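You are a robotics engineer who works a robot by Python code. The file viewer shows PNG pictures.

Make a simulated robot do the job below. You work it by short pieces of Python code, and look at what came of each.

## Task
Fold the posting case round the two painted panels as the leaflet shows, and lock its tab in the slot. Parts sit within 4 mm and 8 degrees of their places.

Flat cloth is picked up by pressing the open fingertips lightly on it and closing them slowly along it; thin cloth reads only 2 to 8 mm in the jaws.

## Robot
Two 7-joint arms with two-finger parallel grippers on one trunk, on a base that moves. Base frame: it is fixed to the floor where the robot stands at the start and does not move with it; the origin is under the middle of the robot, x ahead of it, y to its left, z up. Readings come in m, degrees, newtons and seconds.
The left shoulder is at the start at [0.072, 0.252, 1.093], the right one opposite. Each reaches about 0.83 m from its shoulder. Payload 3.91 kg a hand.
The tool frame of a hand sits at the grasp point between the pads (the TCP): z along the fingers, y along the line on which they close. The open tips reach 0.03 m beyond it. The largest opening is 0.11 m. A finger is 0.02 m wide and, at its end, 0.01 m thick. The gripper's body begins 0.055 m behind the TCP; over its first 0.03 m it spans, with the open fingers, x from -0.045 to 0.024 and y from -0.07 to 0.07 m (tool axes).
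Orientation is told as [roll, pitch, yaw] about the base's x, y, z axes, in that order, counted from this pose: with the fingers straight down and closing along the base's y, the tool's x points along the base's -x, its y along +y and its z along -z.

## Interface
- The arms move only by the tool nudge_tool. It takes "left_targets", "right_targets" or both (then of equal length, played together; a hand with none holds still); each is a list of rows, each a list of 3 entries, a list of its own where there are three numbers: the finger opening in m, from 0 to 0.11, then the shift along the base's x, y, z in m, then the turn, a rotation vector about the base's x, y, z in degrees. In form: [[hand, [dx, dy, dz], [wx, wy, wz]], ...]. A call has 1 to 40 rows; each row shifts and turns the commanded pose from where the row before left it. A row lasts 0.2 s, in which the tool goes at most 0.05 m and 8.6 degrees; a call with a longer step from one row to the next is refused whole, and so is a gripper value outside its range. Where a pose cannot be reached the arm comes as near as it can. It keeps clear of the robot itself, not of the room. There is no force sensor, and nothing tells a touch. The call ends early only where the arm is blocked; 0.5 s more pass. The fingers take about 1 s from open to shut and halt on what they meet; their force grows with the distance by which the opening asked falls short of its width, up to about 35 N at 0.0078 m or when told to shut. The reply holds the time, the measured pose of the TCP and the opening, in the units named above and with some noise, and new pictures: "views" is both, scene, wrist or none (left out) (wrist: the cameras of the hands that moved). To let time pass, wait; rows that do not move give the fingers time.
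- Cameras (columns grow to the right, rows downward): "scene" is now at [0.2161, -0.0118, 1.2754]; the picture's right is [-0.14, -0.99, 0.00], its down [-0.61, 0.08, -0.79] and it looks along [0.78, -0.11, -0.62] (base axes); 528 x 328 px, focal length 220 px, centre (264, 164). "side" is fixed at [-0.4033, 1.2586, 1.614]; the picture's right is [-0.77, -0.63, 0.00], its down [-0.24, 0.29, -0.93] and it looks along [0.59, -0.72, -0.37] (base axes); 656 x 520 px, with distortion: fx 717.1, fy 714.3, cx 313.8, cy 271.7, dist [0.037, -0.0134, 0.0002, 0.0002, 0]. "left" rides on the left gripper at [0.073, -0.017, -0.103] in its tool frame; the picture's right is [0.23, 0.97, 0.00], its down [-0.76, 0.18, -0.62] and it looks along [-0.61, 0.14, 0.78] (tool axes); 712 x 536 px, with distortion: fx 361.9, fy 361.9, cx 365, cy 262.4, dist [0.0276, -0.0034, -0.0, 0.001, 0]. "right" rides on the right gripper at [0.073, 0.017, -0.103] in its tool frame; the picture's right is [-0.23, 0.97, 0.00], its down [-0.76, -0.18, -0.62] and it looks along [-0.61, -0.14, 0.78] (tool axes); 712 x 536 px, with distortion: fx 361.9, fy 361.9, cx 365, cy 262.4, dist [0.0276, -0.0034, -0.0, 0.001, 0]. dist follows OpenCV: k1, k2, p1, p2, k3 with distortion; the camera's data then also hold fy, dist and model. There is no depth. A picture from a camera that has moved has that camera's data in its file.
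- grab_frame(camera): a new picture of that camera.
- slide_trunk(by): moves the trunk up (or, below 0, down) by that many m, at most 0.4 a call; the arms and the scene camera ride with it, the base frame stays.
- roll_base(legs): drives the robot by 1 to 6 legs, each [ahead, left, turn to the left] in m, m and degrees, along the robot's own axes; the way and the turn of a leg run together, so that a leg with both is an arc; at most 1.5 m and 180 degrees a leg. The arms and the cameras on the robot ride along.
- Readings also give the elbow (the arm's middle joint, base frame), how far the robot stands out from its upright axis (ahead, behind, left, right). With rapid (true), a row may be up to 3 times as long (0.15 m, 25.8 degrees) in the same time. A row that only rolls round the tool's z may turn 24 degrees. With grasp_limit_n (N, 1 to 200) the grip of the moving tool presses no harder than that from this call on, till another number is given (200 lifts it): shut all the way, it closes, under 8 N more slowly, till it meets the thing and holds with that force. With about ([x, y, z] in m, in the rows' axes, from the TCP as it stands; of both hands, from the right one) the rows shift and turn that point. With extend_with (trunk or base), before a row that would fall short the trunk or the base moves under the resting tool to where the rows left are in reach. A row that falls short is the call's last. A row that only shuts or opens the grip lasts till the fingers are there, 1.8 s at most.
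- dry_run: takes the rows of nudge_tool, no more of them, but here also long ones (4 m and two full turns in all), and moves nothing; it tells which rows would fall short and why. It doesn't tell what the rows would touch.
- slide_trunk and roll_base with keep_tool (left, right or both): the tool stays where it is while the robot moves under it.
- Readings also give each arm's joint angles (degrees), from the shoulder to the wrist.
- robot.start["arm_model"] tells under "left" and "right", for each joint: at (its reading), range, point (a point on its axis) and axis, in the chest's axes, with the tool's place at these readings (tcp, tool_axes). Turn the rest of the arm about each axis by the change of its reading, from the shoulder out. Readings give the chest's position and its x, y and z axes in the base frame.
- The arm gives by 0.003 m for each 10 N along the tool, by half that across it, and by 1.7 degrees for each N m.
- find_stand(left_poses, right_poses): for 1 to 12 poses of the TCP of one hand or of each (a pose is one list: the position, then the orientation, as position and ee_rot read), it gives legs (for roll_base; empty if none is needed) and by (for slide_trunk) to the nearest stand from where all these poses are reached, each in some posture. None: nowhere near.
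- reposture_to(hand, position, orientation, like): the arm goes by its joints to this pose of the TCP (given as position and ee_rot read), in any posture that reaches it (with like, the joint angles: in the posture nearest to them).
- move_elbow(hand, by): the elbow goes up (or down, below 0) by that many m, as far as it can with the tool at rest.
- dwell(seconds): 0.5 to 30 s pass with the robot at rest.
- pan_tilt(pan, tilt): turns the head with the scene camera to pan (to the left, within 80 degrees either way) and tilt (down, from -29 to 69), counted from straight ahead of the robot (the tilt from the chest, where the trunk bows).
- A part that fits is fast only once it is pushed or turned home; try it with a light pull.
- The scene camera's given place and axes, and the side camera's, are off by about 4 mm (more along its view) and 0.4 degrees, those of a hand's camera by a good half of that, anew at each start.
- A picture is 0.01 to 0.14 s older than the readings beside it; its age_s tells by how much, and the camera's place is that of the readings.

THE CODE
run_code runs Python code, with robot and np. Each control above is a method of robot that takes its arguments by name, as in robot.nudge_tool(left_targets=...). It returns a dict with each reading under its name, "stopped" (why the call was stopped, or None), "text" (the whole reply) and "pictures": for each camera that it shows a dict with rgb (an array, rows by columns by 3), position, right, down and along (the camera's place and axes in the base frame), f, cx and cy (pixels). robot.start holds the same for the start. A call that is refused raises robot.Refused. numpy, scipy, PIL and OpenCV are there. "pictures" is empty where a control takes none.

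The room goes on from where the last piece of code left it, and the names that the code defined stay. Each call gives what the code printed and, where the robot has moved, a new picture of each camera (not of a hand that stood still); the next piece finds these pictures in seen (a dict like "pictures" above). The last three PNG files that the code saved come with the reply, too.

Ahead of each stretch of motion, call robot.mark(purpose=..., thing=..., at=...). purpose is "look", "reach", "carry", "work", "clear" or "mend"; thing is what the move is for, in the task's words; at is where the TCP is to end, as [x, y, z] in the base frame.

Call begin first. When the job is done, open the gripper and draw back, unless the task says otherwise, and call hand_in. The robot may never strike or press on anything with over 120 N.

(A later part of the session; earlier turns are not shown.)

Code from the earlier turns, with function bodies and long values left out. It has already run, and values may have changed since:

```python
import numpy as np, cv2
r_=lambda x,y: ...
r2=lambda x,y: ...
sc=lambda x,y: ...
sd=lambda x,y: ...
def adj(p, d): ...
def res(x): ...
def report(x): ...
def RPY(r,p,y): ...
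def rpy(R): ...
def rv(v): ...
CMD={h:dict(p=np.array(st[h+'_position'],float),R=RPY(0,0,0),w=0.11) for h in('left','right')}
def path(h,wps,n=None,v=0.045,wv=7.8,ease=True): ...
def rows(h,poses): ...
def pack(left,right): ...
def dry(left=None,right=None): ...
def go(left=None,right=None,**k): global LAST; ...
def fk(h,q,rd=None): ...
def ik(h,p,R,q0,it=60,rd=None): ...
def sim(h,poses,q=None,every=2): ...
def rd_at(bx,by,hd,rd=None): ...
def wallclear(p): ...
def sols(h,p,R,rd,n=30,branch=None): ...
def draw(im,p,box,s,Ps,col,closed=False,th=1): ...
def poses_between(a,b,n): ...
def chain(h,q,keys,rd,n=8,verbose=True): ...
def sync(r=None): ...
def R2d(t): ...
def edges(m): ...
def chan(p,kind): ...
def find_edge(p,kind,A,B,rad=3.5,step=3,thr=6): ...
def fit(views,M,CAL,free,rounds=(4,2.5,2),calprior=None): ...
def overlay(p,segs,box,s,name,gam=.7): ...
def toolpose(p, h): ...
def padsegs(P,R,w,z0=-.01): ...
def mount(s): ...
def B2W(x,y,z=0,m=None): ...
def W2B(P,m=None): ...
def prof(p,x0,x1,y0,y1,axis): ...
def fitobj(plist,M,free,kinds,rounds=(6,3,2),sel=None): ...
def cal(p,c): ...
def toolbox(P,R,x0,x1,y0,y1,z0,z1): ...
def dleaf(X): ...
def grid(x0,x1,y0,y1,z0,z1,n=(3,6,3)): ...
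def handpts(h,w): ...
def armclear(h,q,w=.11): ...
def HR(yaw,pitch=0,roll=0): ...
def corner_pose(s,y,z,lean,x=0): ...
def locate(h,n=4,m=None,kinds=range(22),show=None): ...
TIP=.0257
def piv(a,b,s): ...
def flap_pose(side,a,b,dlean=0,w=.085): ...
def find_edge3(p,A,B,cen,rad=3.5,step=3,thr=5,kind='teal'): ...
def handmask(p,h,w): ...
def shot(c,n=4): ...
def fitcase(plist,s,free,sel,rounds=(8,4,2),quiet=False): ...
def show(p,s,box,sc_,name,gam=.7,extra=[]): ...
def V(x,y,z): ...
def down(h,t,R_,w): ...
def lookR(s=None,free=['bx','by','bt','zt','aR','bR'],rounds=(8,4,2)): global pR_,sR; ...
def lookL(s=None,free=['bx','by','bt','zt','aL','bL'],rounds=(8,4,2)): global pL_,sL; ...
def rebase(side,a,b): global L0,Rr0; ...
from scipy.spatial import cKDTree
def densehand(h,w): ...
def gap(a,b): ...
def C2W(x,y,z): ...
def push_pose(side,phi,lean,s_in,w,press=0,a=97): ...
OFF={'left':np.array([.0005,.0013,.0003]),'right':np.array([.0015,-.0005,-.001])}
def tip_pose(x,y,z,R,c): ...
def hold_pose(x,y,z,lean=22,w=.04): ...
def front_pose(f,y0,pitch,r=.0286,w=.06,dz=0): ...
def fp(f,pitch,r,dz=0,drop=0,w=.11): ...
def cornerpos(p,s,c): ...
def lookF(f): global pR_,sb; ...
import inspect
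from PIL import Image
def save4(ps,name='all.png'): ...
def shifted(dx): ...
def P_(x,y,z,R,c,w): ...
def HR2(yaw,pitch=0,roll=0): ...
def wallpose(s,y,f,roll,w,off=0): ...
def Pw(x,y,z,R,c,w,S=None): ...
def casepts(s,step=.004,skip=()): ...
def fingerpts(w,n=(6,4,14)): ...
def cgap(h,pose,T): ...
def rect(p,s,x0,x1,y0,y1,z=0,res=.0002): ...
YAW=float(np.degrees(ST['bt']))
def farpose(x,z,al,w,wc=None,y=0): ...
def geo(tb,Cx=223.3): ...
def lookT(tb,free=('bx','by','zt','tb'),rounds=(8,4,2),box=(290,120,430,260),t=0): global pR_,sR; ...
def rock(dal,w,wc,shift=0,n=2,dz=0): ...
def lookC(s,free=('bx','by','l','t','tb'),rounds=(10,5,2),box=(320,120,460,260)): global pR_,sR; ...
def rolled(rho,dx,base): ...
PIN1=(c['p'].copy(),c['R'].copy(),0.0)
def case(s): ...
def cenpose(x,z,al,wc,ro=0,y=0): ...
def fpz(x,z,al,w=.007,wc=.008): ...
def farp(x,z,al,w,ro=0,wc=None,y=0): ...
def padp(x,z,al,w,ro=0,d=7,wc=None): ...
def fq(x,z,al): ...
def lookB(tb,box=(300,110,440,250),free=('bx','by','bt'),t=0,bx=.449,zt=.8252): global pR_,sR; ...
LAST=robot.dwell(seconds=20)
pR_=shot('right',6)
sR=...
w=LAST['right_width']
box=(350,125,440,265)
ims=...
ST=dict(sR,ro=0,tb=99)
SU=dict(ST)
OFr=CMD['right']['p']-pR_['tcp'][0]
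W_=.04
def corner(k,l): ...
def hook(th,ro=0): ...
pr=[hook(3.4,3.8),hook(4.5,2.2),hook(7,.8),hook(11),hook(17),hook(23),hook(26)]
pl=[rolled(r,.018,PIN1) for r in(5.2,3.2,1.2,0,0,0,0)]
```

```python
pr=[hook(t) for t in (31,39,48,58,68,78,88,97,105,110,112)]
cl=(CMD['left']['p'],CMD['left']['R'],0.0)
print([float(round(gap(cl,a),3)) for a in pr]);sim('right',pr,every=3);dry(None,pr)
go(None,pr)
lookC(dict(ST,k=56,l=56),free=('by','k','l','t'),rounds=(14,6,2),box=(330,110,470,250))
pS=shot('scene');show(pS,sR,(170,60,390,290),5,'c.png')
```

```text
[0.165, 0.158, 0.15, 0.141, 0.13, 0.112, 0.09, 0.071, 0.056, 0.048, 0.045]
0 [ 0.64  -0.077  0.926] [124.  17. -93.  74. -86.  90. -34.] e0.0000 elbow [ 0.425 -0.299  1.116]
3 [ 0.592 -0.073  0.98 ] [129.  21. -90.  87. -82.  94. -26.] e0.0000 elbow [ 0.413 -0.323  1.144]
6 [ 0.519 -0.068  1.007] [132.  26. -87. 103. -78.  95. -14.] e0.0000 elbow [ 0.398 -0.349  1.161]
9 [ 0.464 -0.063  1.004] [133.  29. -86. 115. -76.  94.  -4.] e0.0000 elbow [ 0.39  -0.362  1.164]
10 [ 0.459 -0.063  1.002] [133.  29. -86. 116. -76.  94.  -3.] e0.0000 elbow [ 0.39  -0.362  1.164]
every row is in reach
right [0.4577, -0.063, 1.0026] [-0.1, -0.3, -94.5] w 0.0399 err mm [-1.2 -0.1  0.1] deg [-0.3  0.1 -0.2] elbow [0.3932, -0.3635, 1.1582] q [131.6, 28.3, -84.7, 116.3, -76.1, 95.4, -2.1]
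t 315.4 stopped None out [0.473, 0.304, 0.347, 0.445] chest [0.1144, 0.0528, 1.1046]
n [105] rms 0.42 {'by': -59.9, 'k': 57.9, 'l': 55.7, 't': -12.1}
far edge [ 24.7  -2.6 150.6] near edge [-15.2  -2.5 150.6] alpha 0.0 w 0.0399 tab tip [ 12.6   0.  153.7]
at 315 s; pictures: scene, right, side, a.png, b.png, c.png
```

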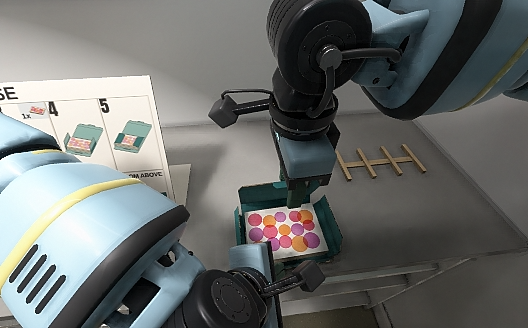

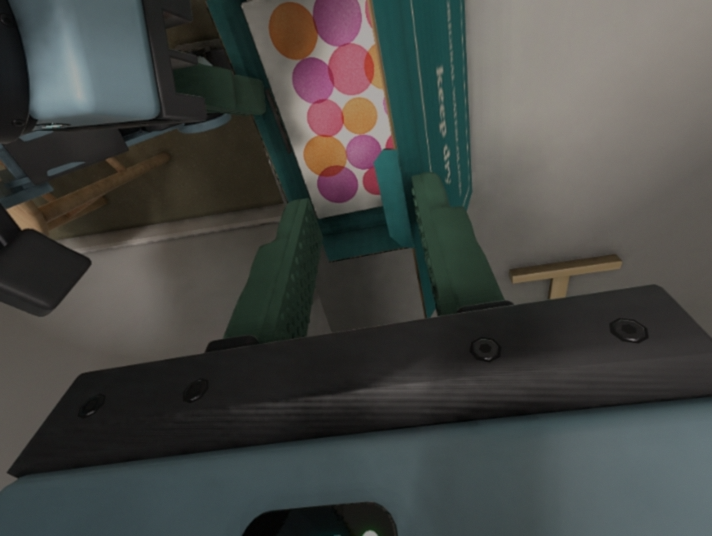

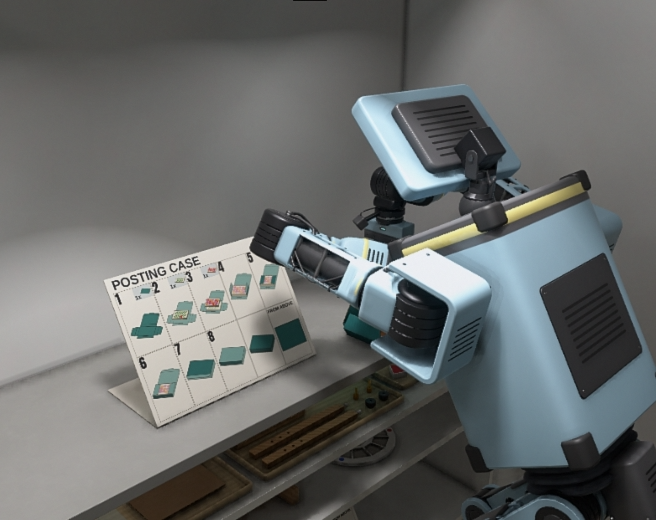

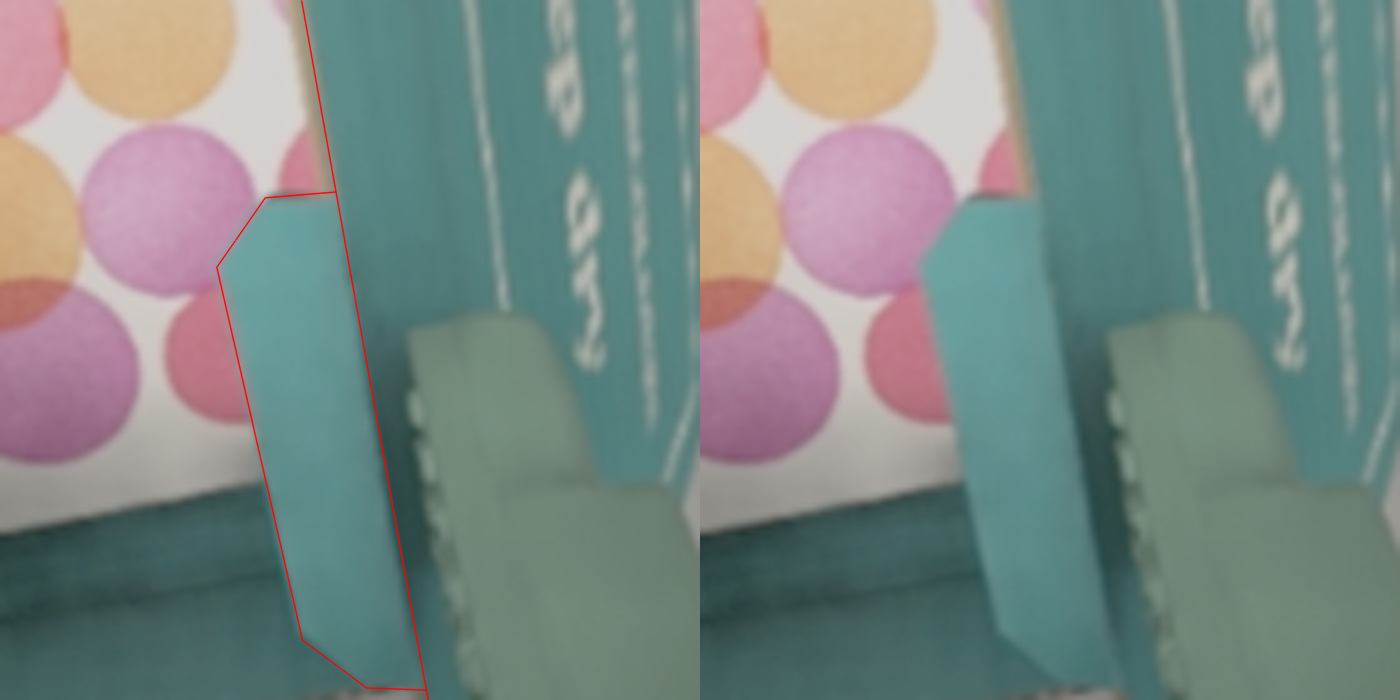

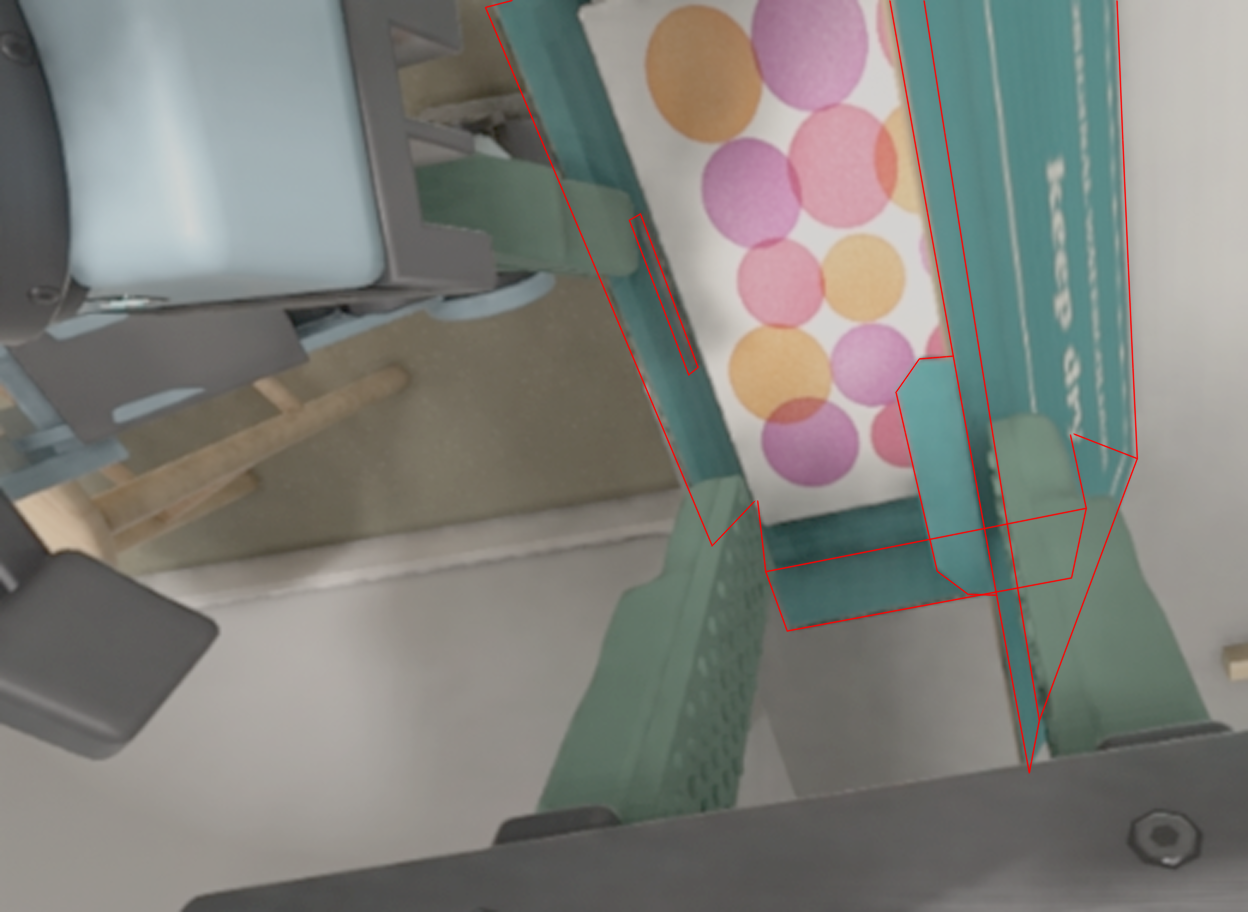

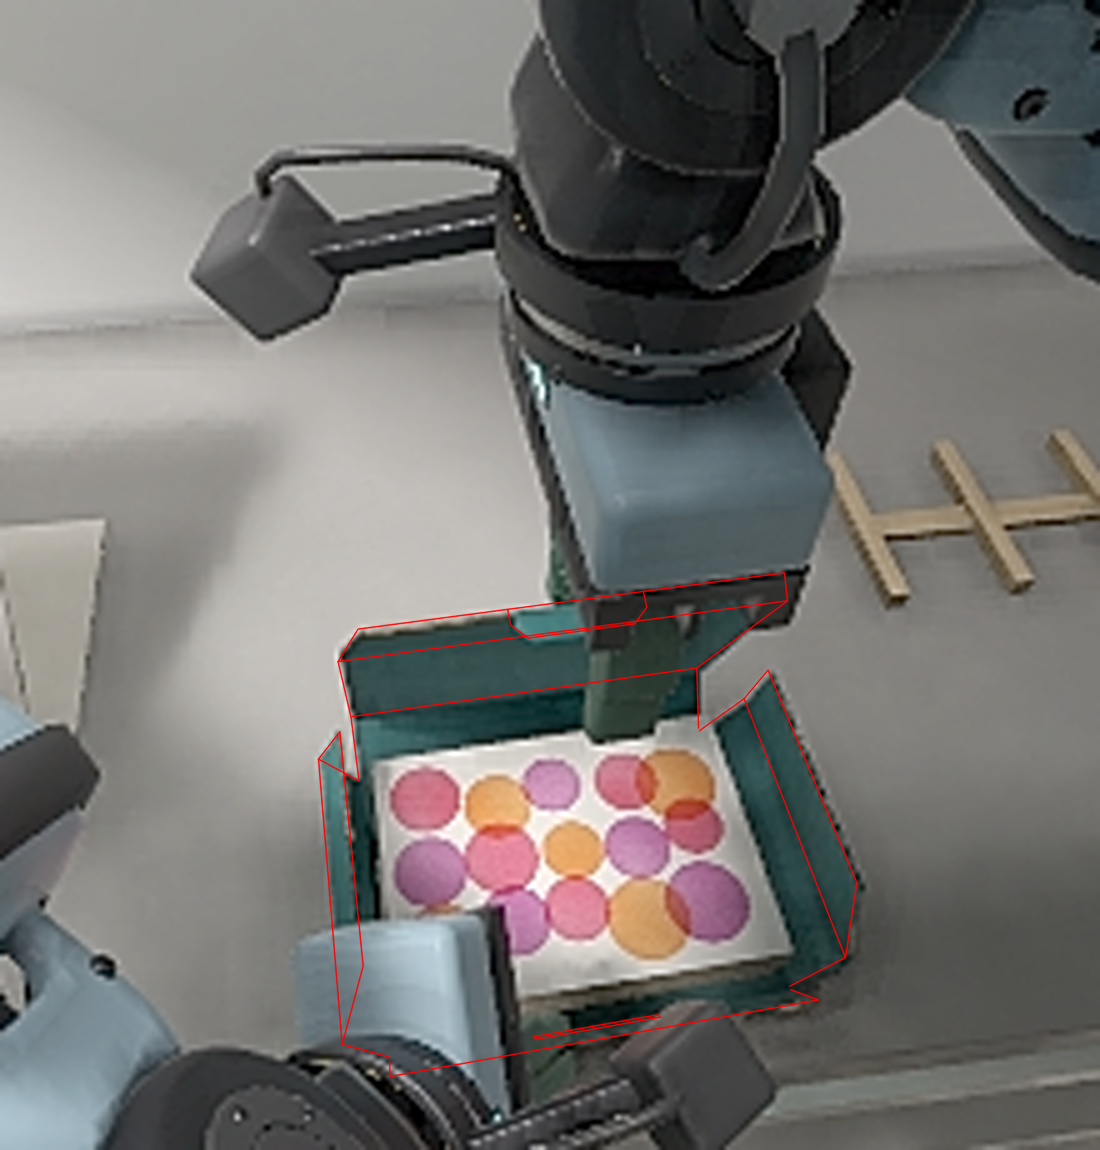

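```python
LAST=robot.dwell(seconds=8)
pr=[hook(t) for t in (109,101,90,79,69,61,56)]
p,R,w=pr[-1];pr+=[(p+V(.006,0,.014),R,w),(p+V(.006,-.004,.036),R,w)]
robot.mark(purpose='clear',thing='lid of the posting case',at=[float(x) for x in pr[-1][0]])
go(None,pr)
pR_=shot('right',6)
for k0,l0 in((30,32),(27,30)):
    s_=fitcase([pR_],dict(ST,k=k0,l=l0),['by','k','l','t'],dict(back=[2],lid=[0,2],tuck=[0,1,2],tab2=[1,2,3]),rounds=(16,6,2))
show(pR_,s_,(0,0,520,380),2.6,'b.png',.5)
```

```text
right [0.6015, -0.0767, 1.0134] [-0.2, -0.3, -94.5] w 0.04 err mm [-0.2  1.3  1. ] deg [-0.3  0.2 -0.2] elbow [0.4131, -0.3146, 1.1581] q [131.1, 19.7, -87.6, 82.1, -80.5, 97.9, -27.9]
t 325.7 stopped None out [0.609, 0.304, 0.346, 0.403] chest [0.1145, 0.0528, 1.1046]
n [54] rms 0.23 {'by': -46.1, 'k': 47.0, 'l': 8.3, 't': 10.9}
n [135] rms 0.52 {'by': -61.8, 'k': 17.6, 'l': 42.6, 't': -19.4}
at 326 s; pictures: scene, right, side, b.png
```

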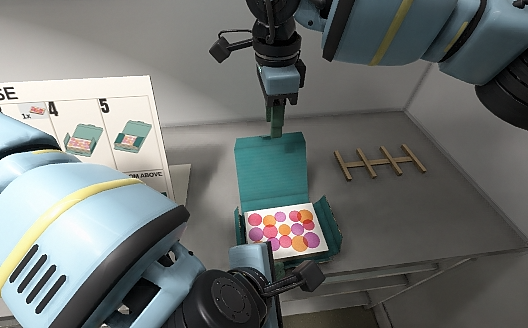

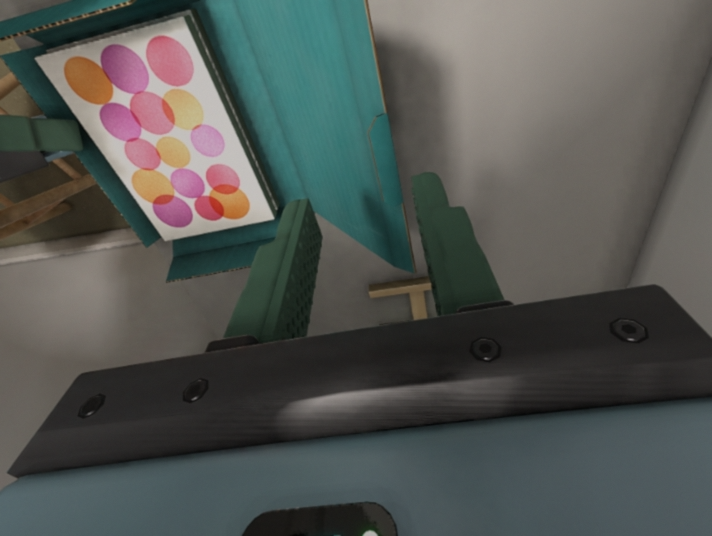

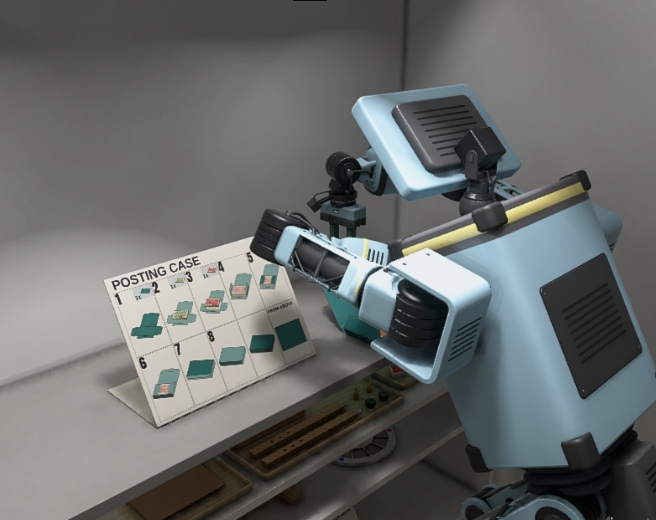

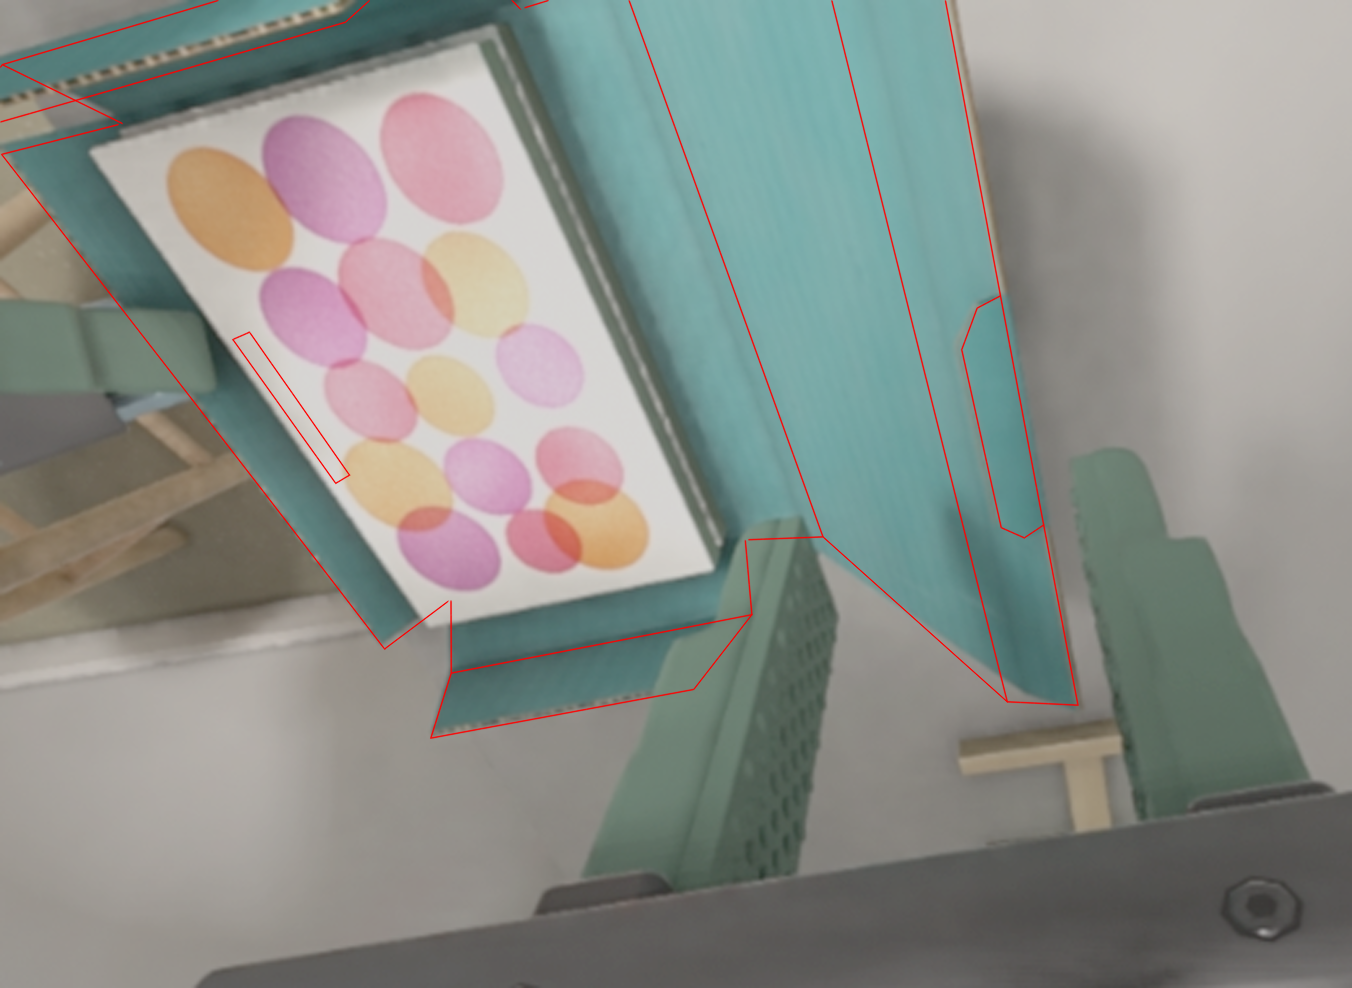

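```python
s_=fitcase([pR_],dict(ST,k=27,l=29,t=0),['bx','by','bt','zt','k','l','aL','bL'],dict(front=[1,2],wallR=[0,1],flapR=[0,1],flapL=[1],lid=[2],tuck=[1,2],tab2=[1,2,3]),rounds=(10,5,2))
show(pR_,s_,(0,0,520,380),2.6,'b.png',.5);SA=dict(s_)
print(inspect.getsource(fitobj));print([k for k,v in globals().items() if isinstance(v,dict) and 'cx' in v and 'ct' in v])
```

```text
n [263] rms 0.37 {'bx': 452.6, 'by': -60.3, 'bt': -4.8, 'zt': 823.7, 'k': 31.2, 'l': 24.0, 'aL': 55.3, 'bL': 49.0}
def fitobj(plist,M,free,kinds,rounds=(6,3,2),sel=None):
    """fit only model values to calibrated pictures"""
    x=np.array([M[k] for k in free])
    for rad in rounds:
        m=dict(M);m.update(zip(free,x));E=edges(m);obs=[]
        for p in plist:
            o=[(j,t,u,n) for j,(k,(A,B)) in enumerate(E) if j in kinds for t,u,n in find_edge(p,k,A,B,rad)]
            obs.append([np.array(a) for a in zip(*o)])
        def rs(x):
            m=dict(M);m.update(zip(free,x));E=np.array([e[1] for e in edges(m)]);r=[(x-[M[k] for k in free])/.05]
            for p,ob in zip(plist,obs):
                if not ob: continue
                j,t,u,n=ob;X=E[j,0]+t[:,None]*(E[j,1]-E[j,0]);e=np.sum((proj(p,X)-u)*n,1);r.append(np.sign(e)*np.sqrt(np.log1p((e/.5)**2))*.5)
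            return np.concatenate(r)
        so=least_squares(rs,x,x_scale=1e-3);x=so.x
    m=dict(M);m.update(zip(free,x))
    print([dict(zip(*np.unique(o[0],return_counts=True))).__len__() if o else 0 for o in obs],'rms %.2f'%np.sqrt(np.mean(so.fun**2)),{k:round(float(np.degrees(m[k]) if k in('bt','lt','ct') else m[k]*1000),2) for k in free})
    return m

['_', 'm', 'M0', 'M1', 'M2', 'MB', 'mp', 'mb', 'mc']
at 326 s; pictures: b.png
```

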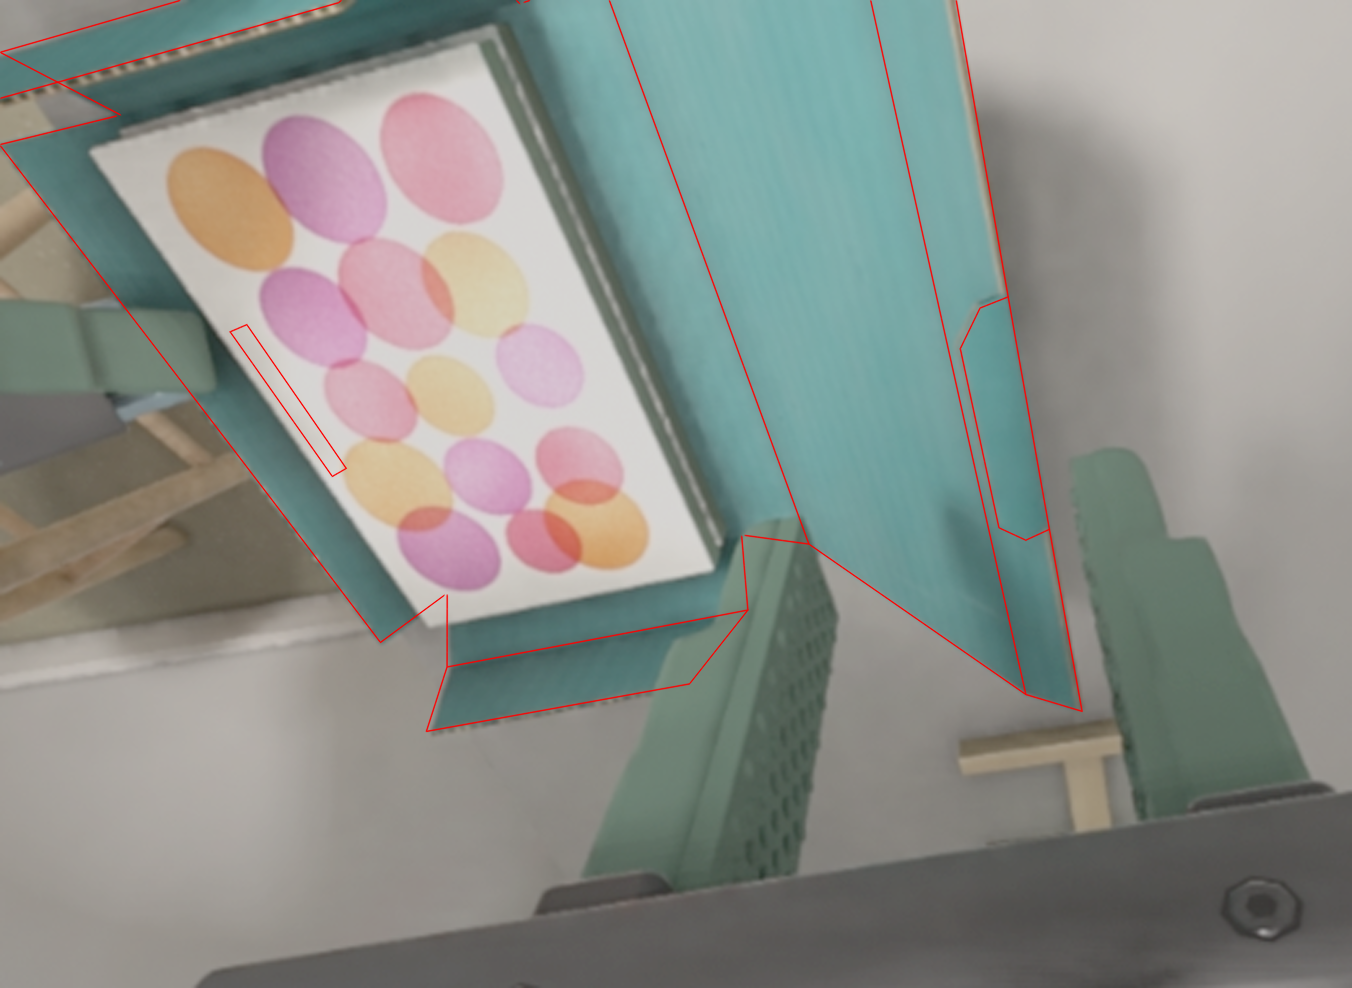

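```python
SN=dict(ST,bx=.4528,by=-.061,bt=np.radians(-4.6),zt=.825,k=30,l=25,t=0,tb=99,aL=56,bL=49.5,aR=52.9,bR=39.4,f=63.8,ro=0)
DX=.083;v=V(DX,0,0);SF=dict(SN,bx=SN['bx']+v[0],by=SN['by']+v[1]);ST=dict(SF)
def flapc(a,b,s=30):
    a,d=np.radians(a),np.radians(a+b);return np.array([77.6+28*np.cos(a)+s*np.cos(d)+1.2*np.sin(d),28*np.sin(a)+s*np.sin(d)-1.2*np.cos(d)])
OL=V(.0005,.0015,0);OR_=V(.0005,0,0)
RLf=HR(0,-45,0);WL=.095
def Lf(y,z,x=-36,w=WL,R=None):
    R=RLf if R is None else R;return (tip_pose(x/1e3,y/1e3,z/1e3,R,[.01,w/2,TIP])+OL,R,w)
def Rf(y,z,x=27,w=.016,lean=0):
    R=HR(270,0,lean);return (tip_pose(x/1e3,-y/1e3,z/1e3,R,[.01,0,TIP])+OR_,R,w)
print(flapc(56,49.5),flapc(52.9,39.4),flapc(90,96))
c=CMD['left'];lp,lR=c['p'].copy(),c['R'].copy();cr=CMD['right']
# stretch 1: case back, right hand to the right flap
pl1=[(lp,lR,0.)]*2+path('left',[(lp+V(DX,0,.0005),lR,0.)],n=8)
pr1=path('right',[(cr['p']+V(-.012,-.06,.002),cr['R'],.03),(tip_pose(.04,-.118,.11,cr['R'],[0,0,TIP]),cr['R'],.018),Rf(103,50)],n=10)
print([float(round(gap(a,b),3)) for a,b in zip(pl1,pr1)]);qr=sim('right',pr1,every=3);ql=sim('left',pl1,every=9)
for a,b in zip(pl1,pr1):
    d=(a[0]-lp);T=cKDTree(casepts(dict(SN,bx=SN['bx']+d[0],by=SN['by']+d[1]),skip=('tab2',)));print(round(cgap('right',b,T),3),end=' ')
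dry(pl1,pr1)
```

```text
[86.3966 52.4427] [94.4849 52.3563] [47.6389 26.0576]
[0.17, 0.175, 0.176, 0.164, 0.151, 0.139, 0.124, 0.111, 0.101, 0.096]
0 [ 0.598 -0.091  1.013] [131.  23. -87.  84. -80.  98. -29.] e0.0000 elbow [ 0.408 -0.33   1.157]
3 [ 0.58  -0.154  1.008] [131.  33. -87.  92. -81.  98. -31.] e0.0000 elbow [ 0.379 -0.384  1.15 ]
6 [ 0.563 -0.189  0.95 ] [126.  40. -90. 100. -85.  93. -32.] e0.0000 elbow [ 0.358 -0.418  1.121]
9 [ 0.554 -0.183  0.901] [121.  41. -92. 103. -89.  88. -30.] e0.0001 elbow [ 0.357 -0.42   1.099]
0 [ 0.376 -0.017  0.864] [ 132.    7. -115.  138. -139.   67.   51.] e0.0000 elbow [0.486 0.284 1.151]
9 [ 0.459 -0.023  0.865] [ 135.   13. -118.  127. -134.   53.   38.] e0.0001 elbow [0.483 0.319 1.164]
0.031 0.032 0.033 0.038 0.046 0.054 0.041 0.022 0.012 0.01 every row is in reach
at 326 s; pictures: scene, side
```

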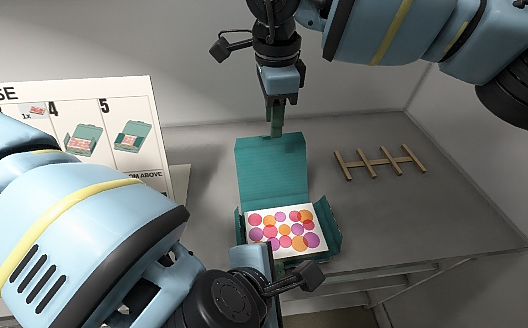

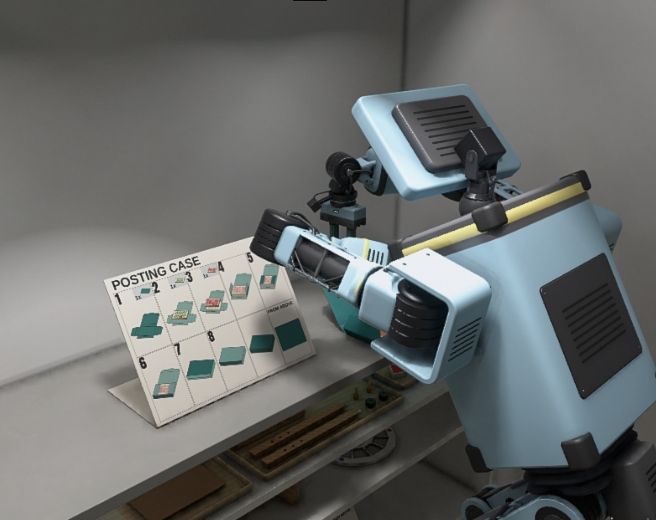

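```python
robot.mark(purpose='carry',thing='posting case',at=[float(x) for x in pl1[-1][0]])
go(pl1,pr1)
pR_=shot('right',6)
sR=fitcase([pR_],dict(SF),['bx','by','bt','zt','aR','bR'],dict(front=[0,1,2],wallR=[0,1,2],flapR=[0,1,2],back=[2]),rounds=(10,5,2))
print(cornerpos(pR_,sR,[.01,0,TIP]));show(pR_,sR,(0,0,712,380),2,'a.png',.5)
pL_=shot('left');sL=fitcase([pL_],dict(SF),['bx','by','zt','f'],dict(front=[0,1,2],wallR=[0,1,2]),rounds=(8,4,2))
```

```text
left [0.4598, -0.0262, 0.8652] [-28.2, 22.3, 73.7] w 0.0004 err mm [ 0.6 -2.8  0.3] deg [ 0.1  0.3 -0.1] elbow [0.4833, 0.3174, 1.1634] q [134.7, 12.9, -117.6, 126.2, -133.3, 53.2, 38.3]
right [0.554, -0.1822, 0.9016] [0.2, -0.3, -94.5] w 0.0173 err mm [0.1 0.4 0.9] deg [-0.3 -0.2 -0.2] elbow [0.3571, -0.4196, 1.1005] q [121.5, 40.7, -92.4, 103.0, -89.6, 88.4, -28.9]
t 328.2 stopped None out [0.57, 0.304, 0.376, 0.512] chest [0.1146, 0.0528, 1.1043]
n [268] rms 0.19 {'bx': 537.2, 'by': -66.2, 'bt': -4.7, 'zt': 823.6, 'aR': 52.1, 'bR': 40.4}
[  26.5 -102.9   50.9]
n [57] rms 0.14 {'bx': 536.0, 'by': -67.8, 'zt': 825.1, 'f': 63.9}
at 328 s; pictures: scene, right, left, side, a.png
```

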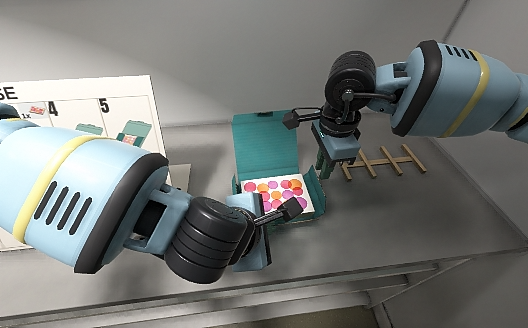

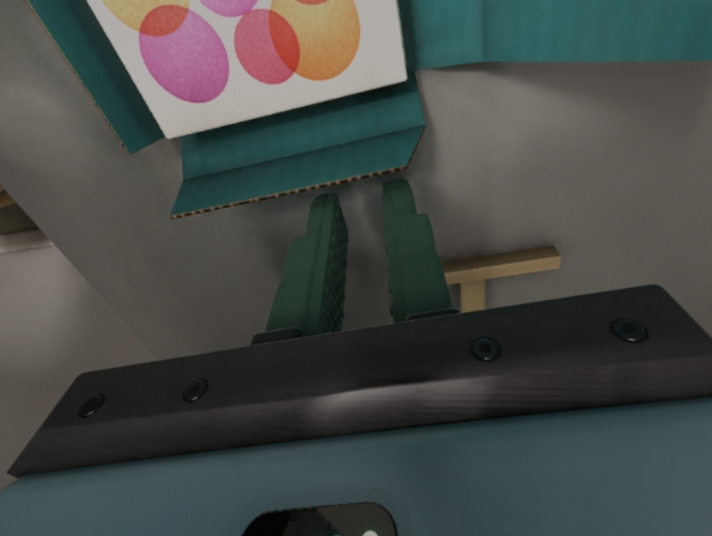

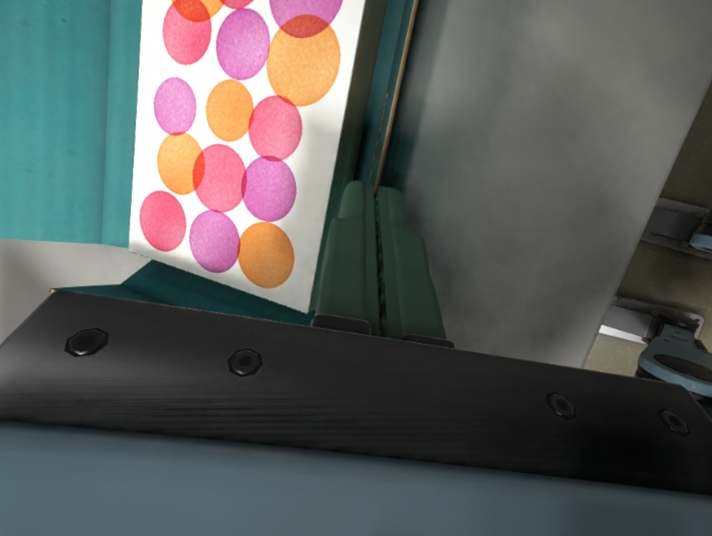

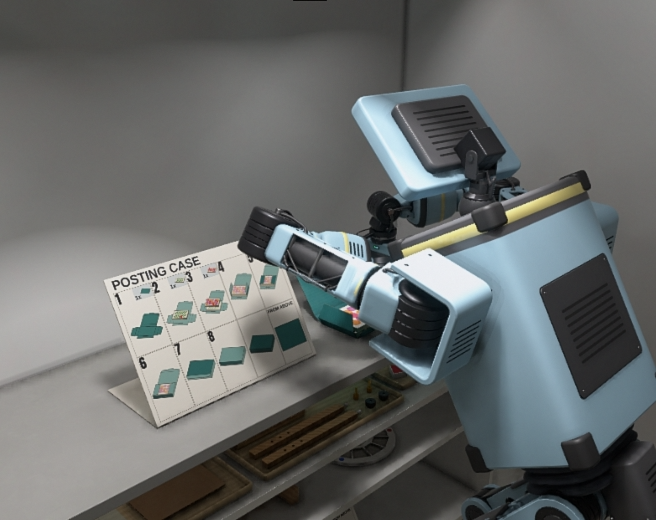

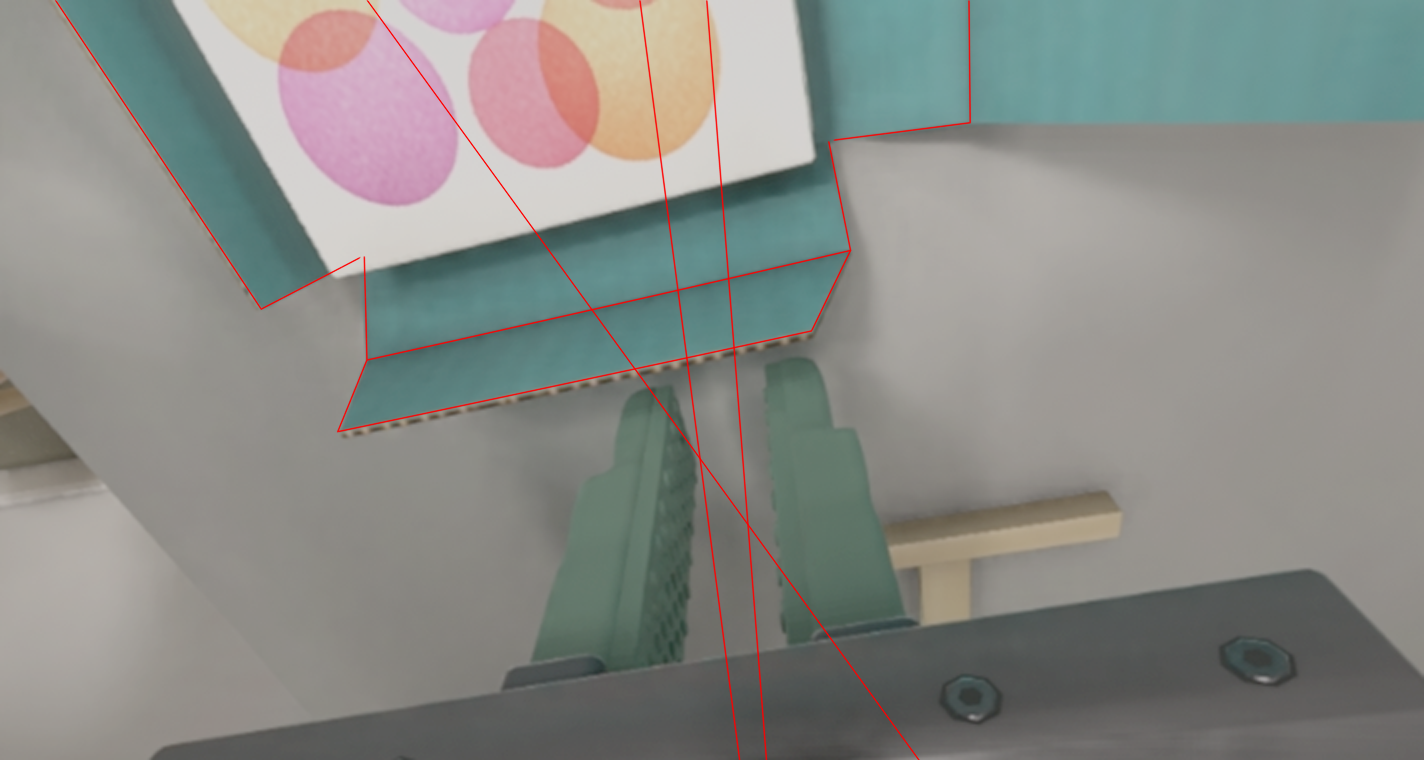

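```python
pr=[]
for u,le in((.02,0),(.16,0),(.34,0),(.52,-1),(.7,-3),(.86,-4.5),(.96,-5.5),(1,-5.5)):
    y,z=flapc(52+39*u,40+55*u,29.5);pr.append(Rf(y,z,lean=le))
p,R,w=pr[-1];pr.append((p+V(0,0,-.0028),R,w))
cl=(CMD['left']['p'],CMD['left']['R'],0.0);print([float(round(gap(cl,a),3)) for a in pr]);sim('right',pr,every=8)
robot.mark(purpose='work',thing='right side wall and flap of the posting case',at=[float(x) for x in pr[-1][0]])
go(None,pr)
pR_=shot('right',6)
sR=fitcase([pR_],dict(sR,aR=91,bR=95),['bx','by','zt','aR','bR'],dict(front=[0,1,2],flapR=[0,1,2],back=[2]),rounds=(10,5,2))
print(cornerpos(pR_,sR,[.01,0,TIP]));show(pR_,sR,(0,0,712,380),2,'a.png',.5)
```

```text
[0.089, 0.082, 0.073, 0.065, 0.058, 0.055, 0.055, 0.055, 0.056]
0 [ 0.555 -0.173  0.903] [122.  40. -92. 102. -89.  89. -29.] e0.0001 elbow [ 0.362 -0.415  1.1  ]
8 [ 0.559 -0.125  0.875] [120.  29. -95.  98. -93.  90. -22.] e0.0000 elbow [ 0.396 -0.367  1.093]
right [0.5577, -0.1237, 0.8789] [-0.1, -5.5, -94.4] w 0.0173 err mm [-0.8  1.2  4.1] deg [ 0.   0.1 -0.1] elbow [0.3985, -0.3671, 1.0933] q [120.2, 29.3, -94.7, 98.8, -92.7, 90.5, -21.6]
t 330.3 stopped None out [0.568, 0.304, 0.376, 0.454] chest [0.1142, 0.0528, 1.1043]
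n [285] rms 0.22 {'bx': 537.1, 'by': -67.7, 'zt': 823.2, 'aR': 99.7, 'bR': 82.1}
[ 25.8 -47.2  27.5]
at 330 s; pictures: scene, right, side, a.png
```

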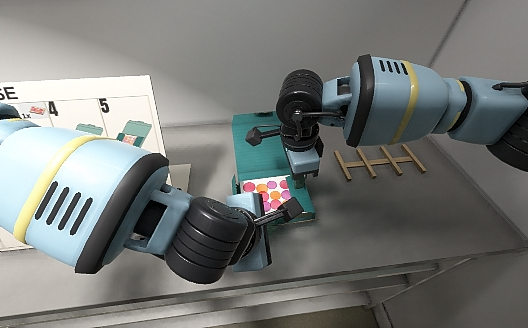

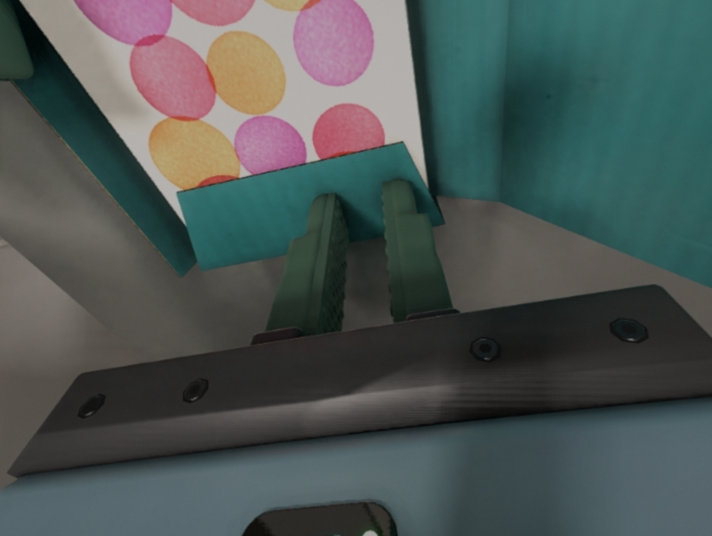

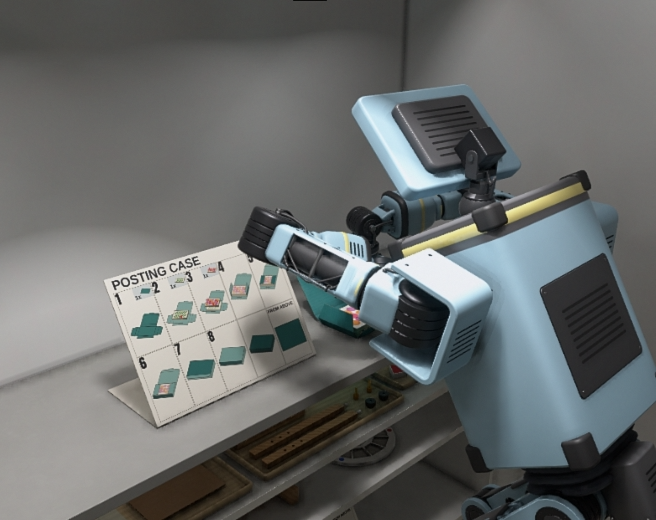

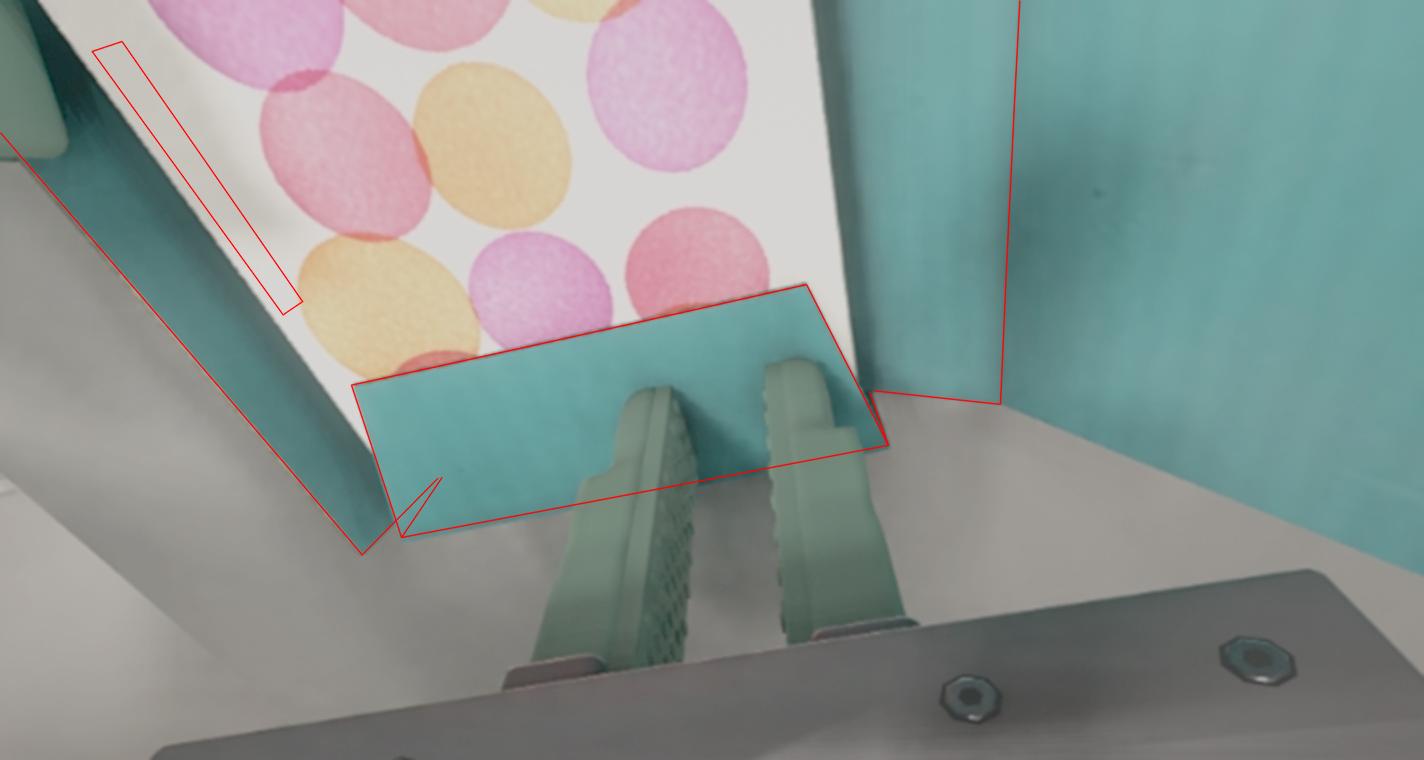

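```python
import inspect, linecache
print(OL,OR_,OFr,OFF,WL,YAW)
print(RLf.round(3), rpy(RLf))
print({k:v for k,v in LAST.items() if k not in('text','pictures')})
from PIL import Image
for c in ['scene','left','right']:
    p=shot(c,3); globals()['p_'+c]=p
    Image.fromarray(np.clip(p['rgb'],0,255).astype('uint8')).resize((p['rgb'].shape[1]*(3 if c=='scene' else 2)//1,p['rgb'].shape[0]*(3 if c=='scene' else 2)//1),Image.BICUBIC).save(f'cur_{c}.png')
```

```text
[0.0006 0.0015 0.    ] [ 0.0005 -0.      0.    ] [-0.0001 -0.0011  0.    ] {'left': array([0.0005, 0.0013, 0.0003]), 'right': array([ 0.0015, -0.0005, -0.001 ])} 0.095 -4.325596791638117
[[-0.705  0.075  0.705]
 [ 0.053  0.997 -0.053]
 [-0.707  0.    -0.707]] [  0.     -45.      -4.3256]
{'stopped': None, 'time_s': 330.3, 'left_position': [0.4595, -0.0264, 0.865], 'left_ee_rot': [-28.2, 22.3, 73.9], 'left_width': 0.0004, 'left_joint angles': [134.7, 12.8, -117.6, 126.2, -133.4, 53.3, 38.3], 'left_elbow': [0.4849, 0.3158, 1.1637], 'right_position': [0.5577, -0.1237, 0.8789], 'right_ee_rot': [-0.1, -5.5, -94.4], 'right_width': 0.0173, 'right_joint angles': [120.2, 29.3, -94.7, 98.8, -92.7, 90.5, -21.6], 'right_elbow': [0.3985, -0.3671, 1.0933], "right joints allow a turn about the tool's z of": [190.0, -150.0], 'trunk travel left (down, up)': [-0.358, 0.156], 'robot x, y, heading': [0.0635, 0.0558, -5.7], 'stands out': [0.568, 0.304, 0.376, 0.454], 'chest position': [0.1142, 0.0528, 1.1043], 'chest axes': [[0.8605, -0.086, -0.5021], [0.0994, 0.995, 0.0], [0.4996, -0.0499, 0.8648]], 'head pan, tilt': [-7.9, 48.1]}
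at 330 s; pictures: cur_scene.png, cur_left.png, cur_right.png
```

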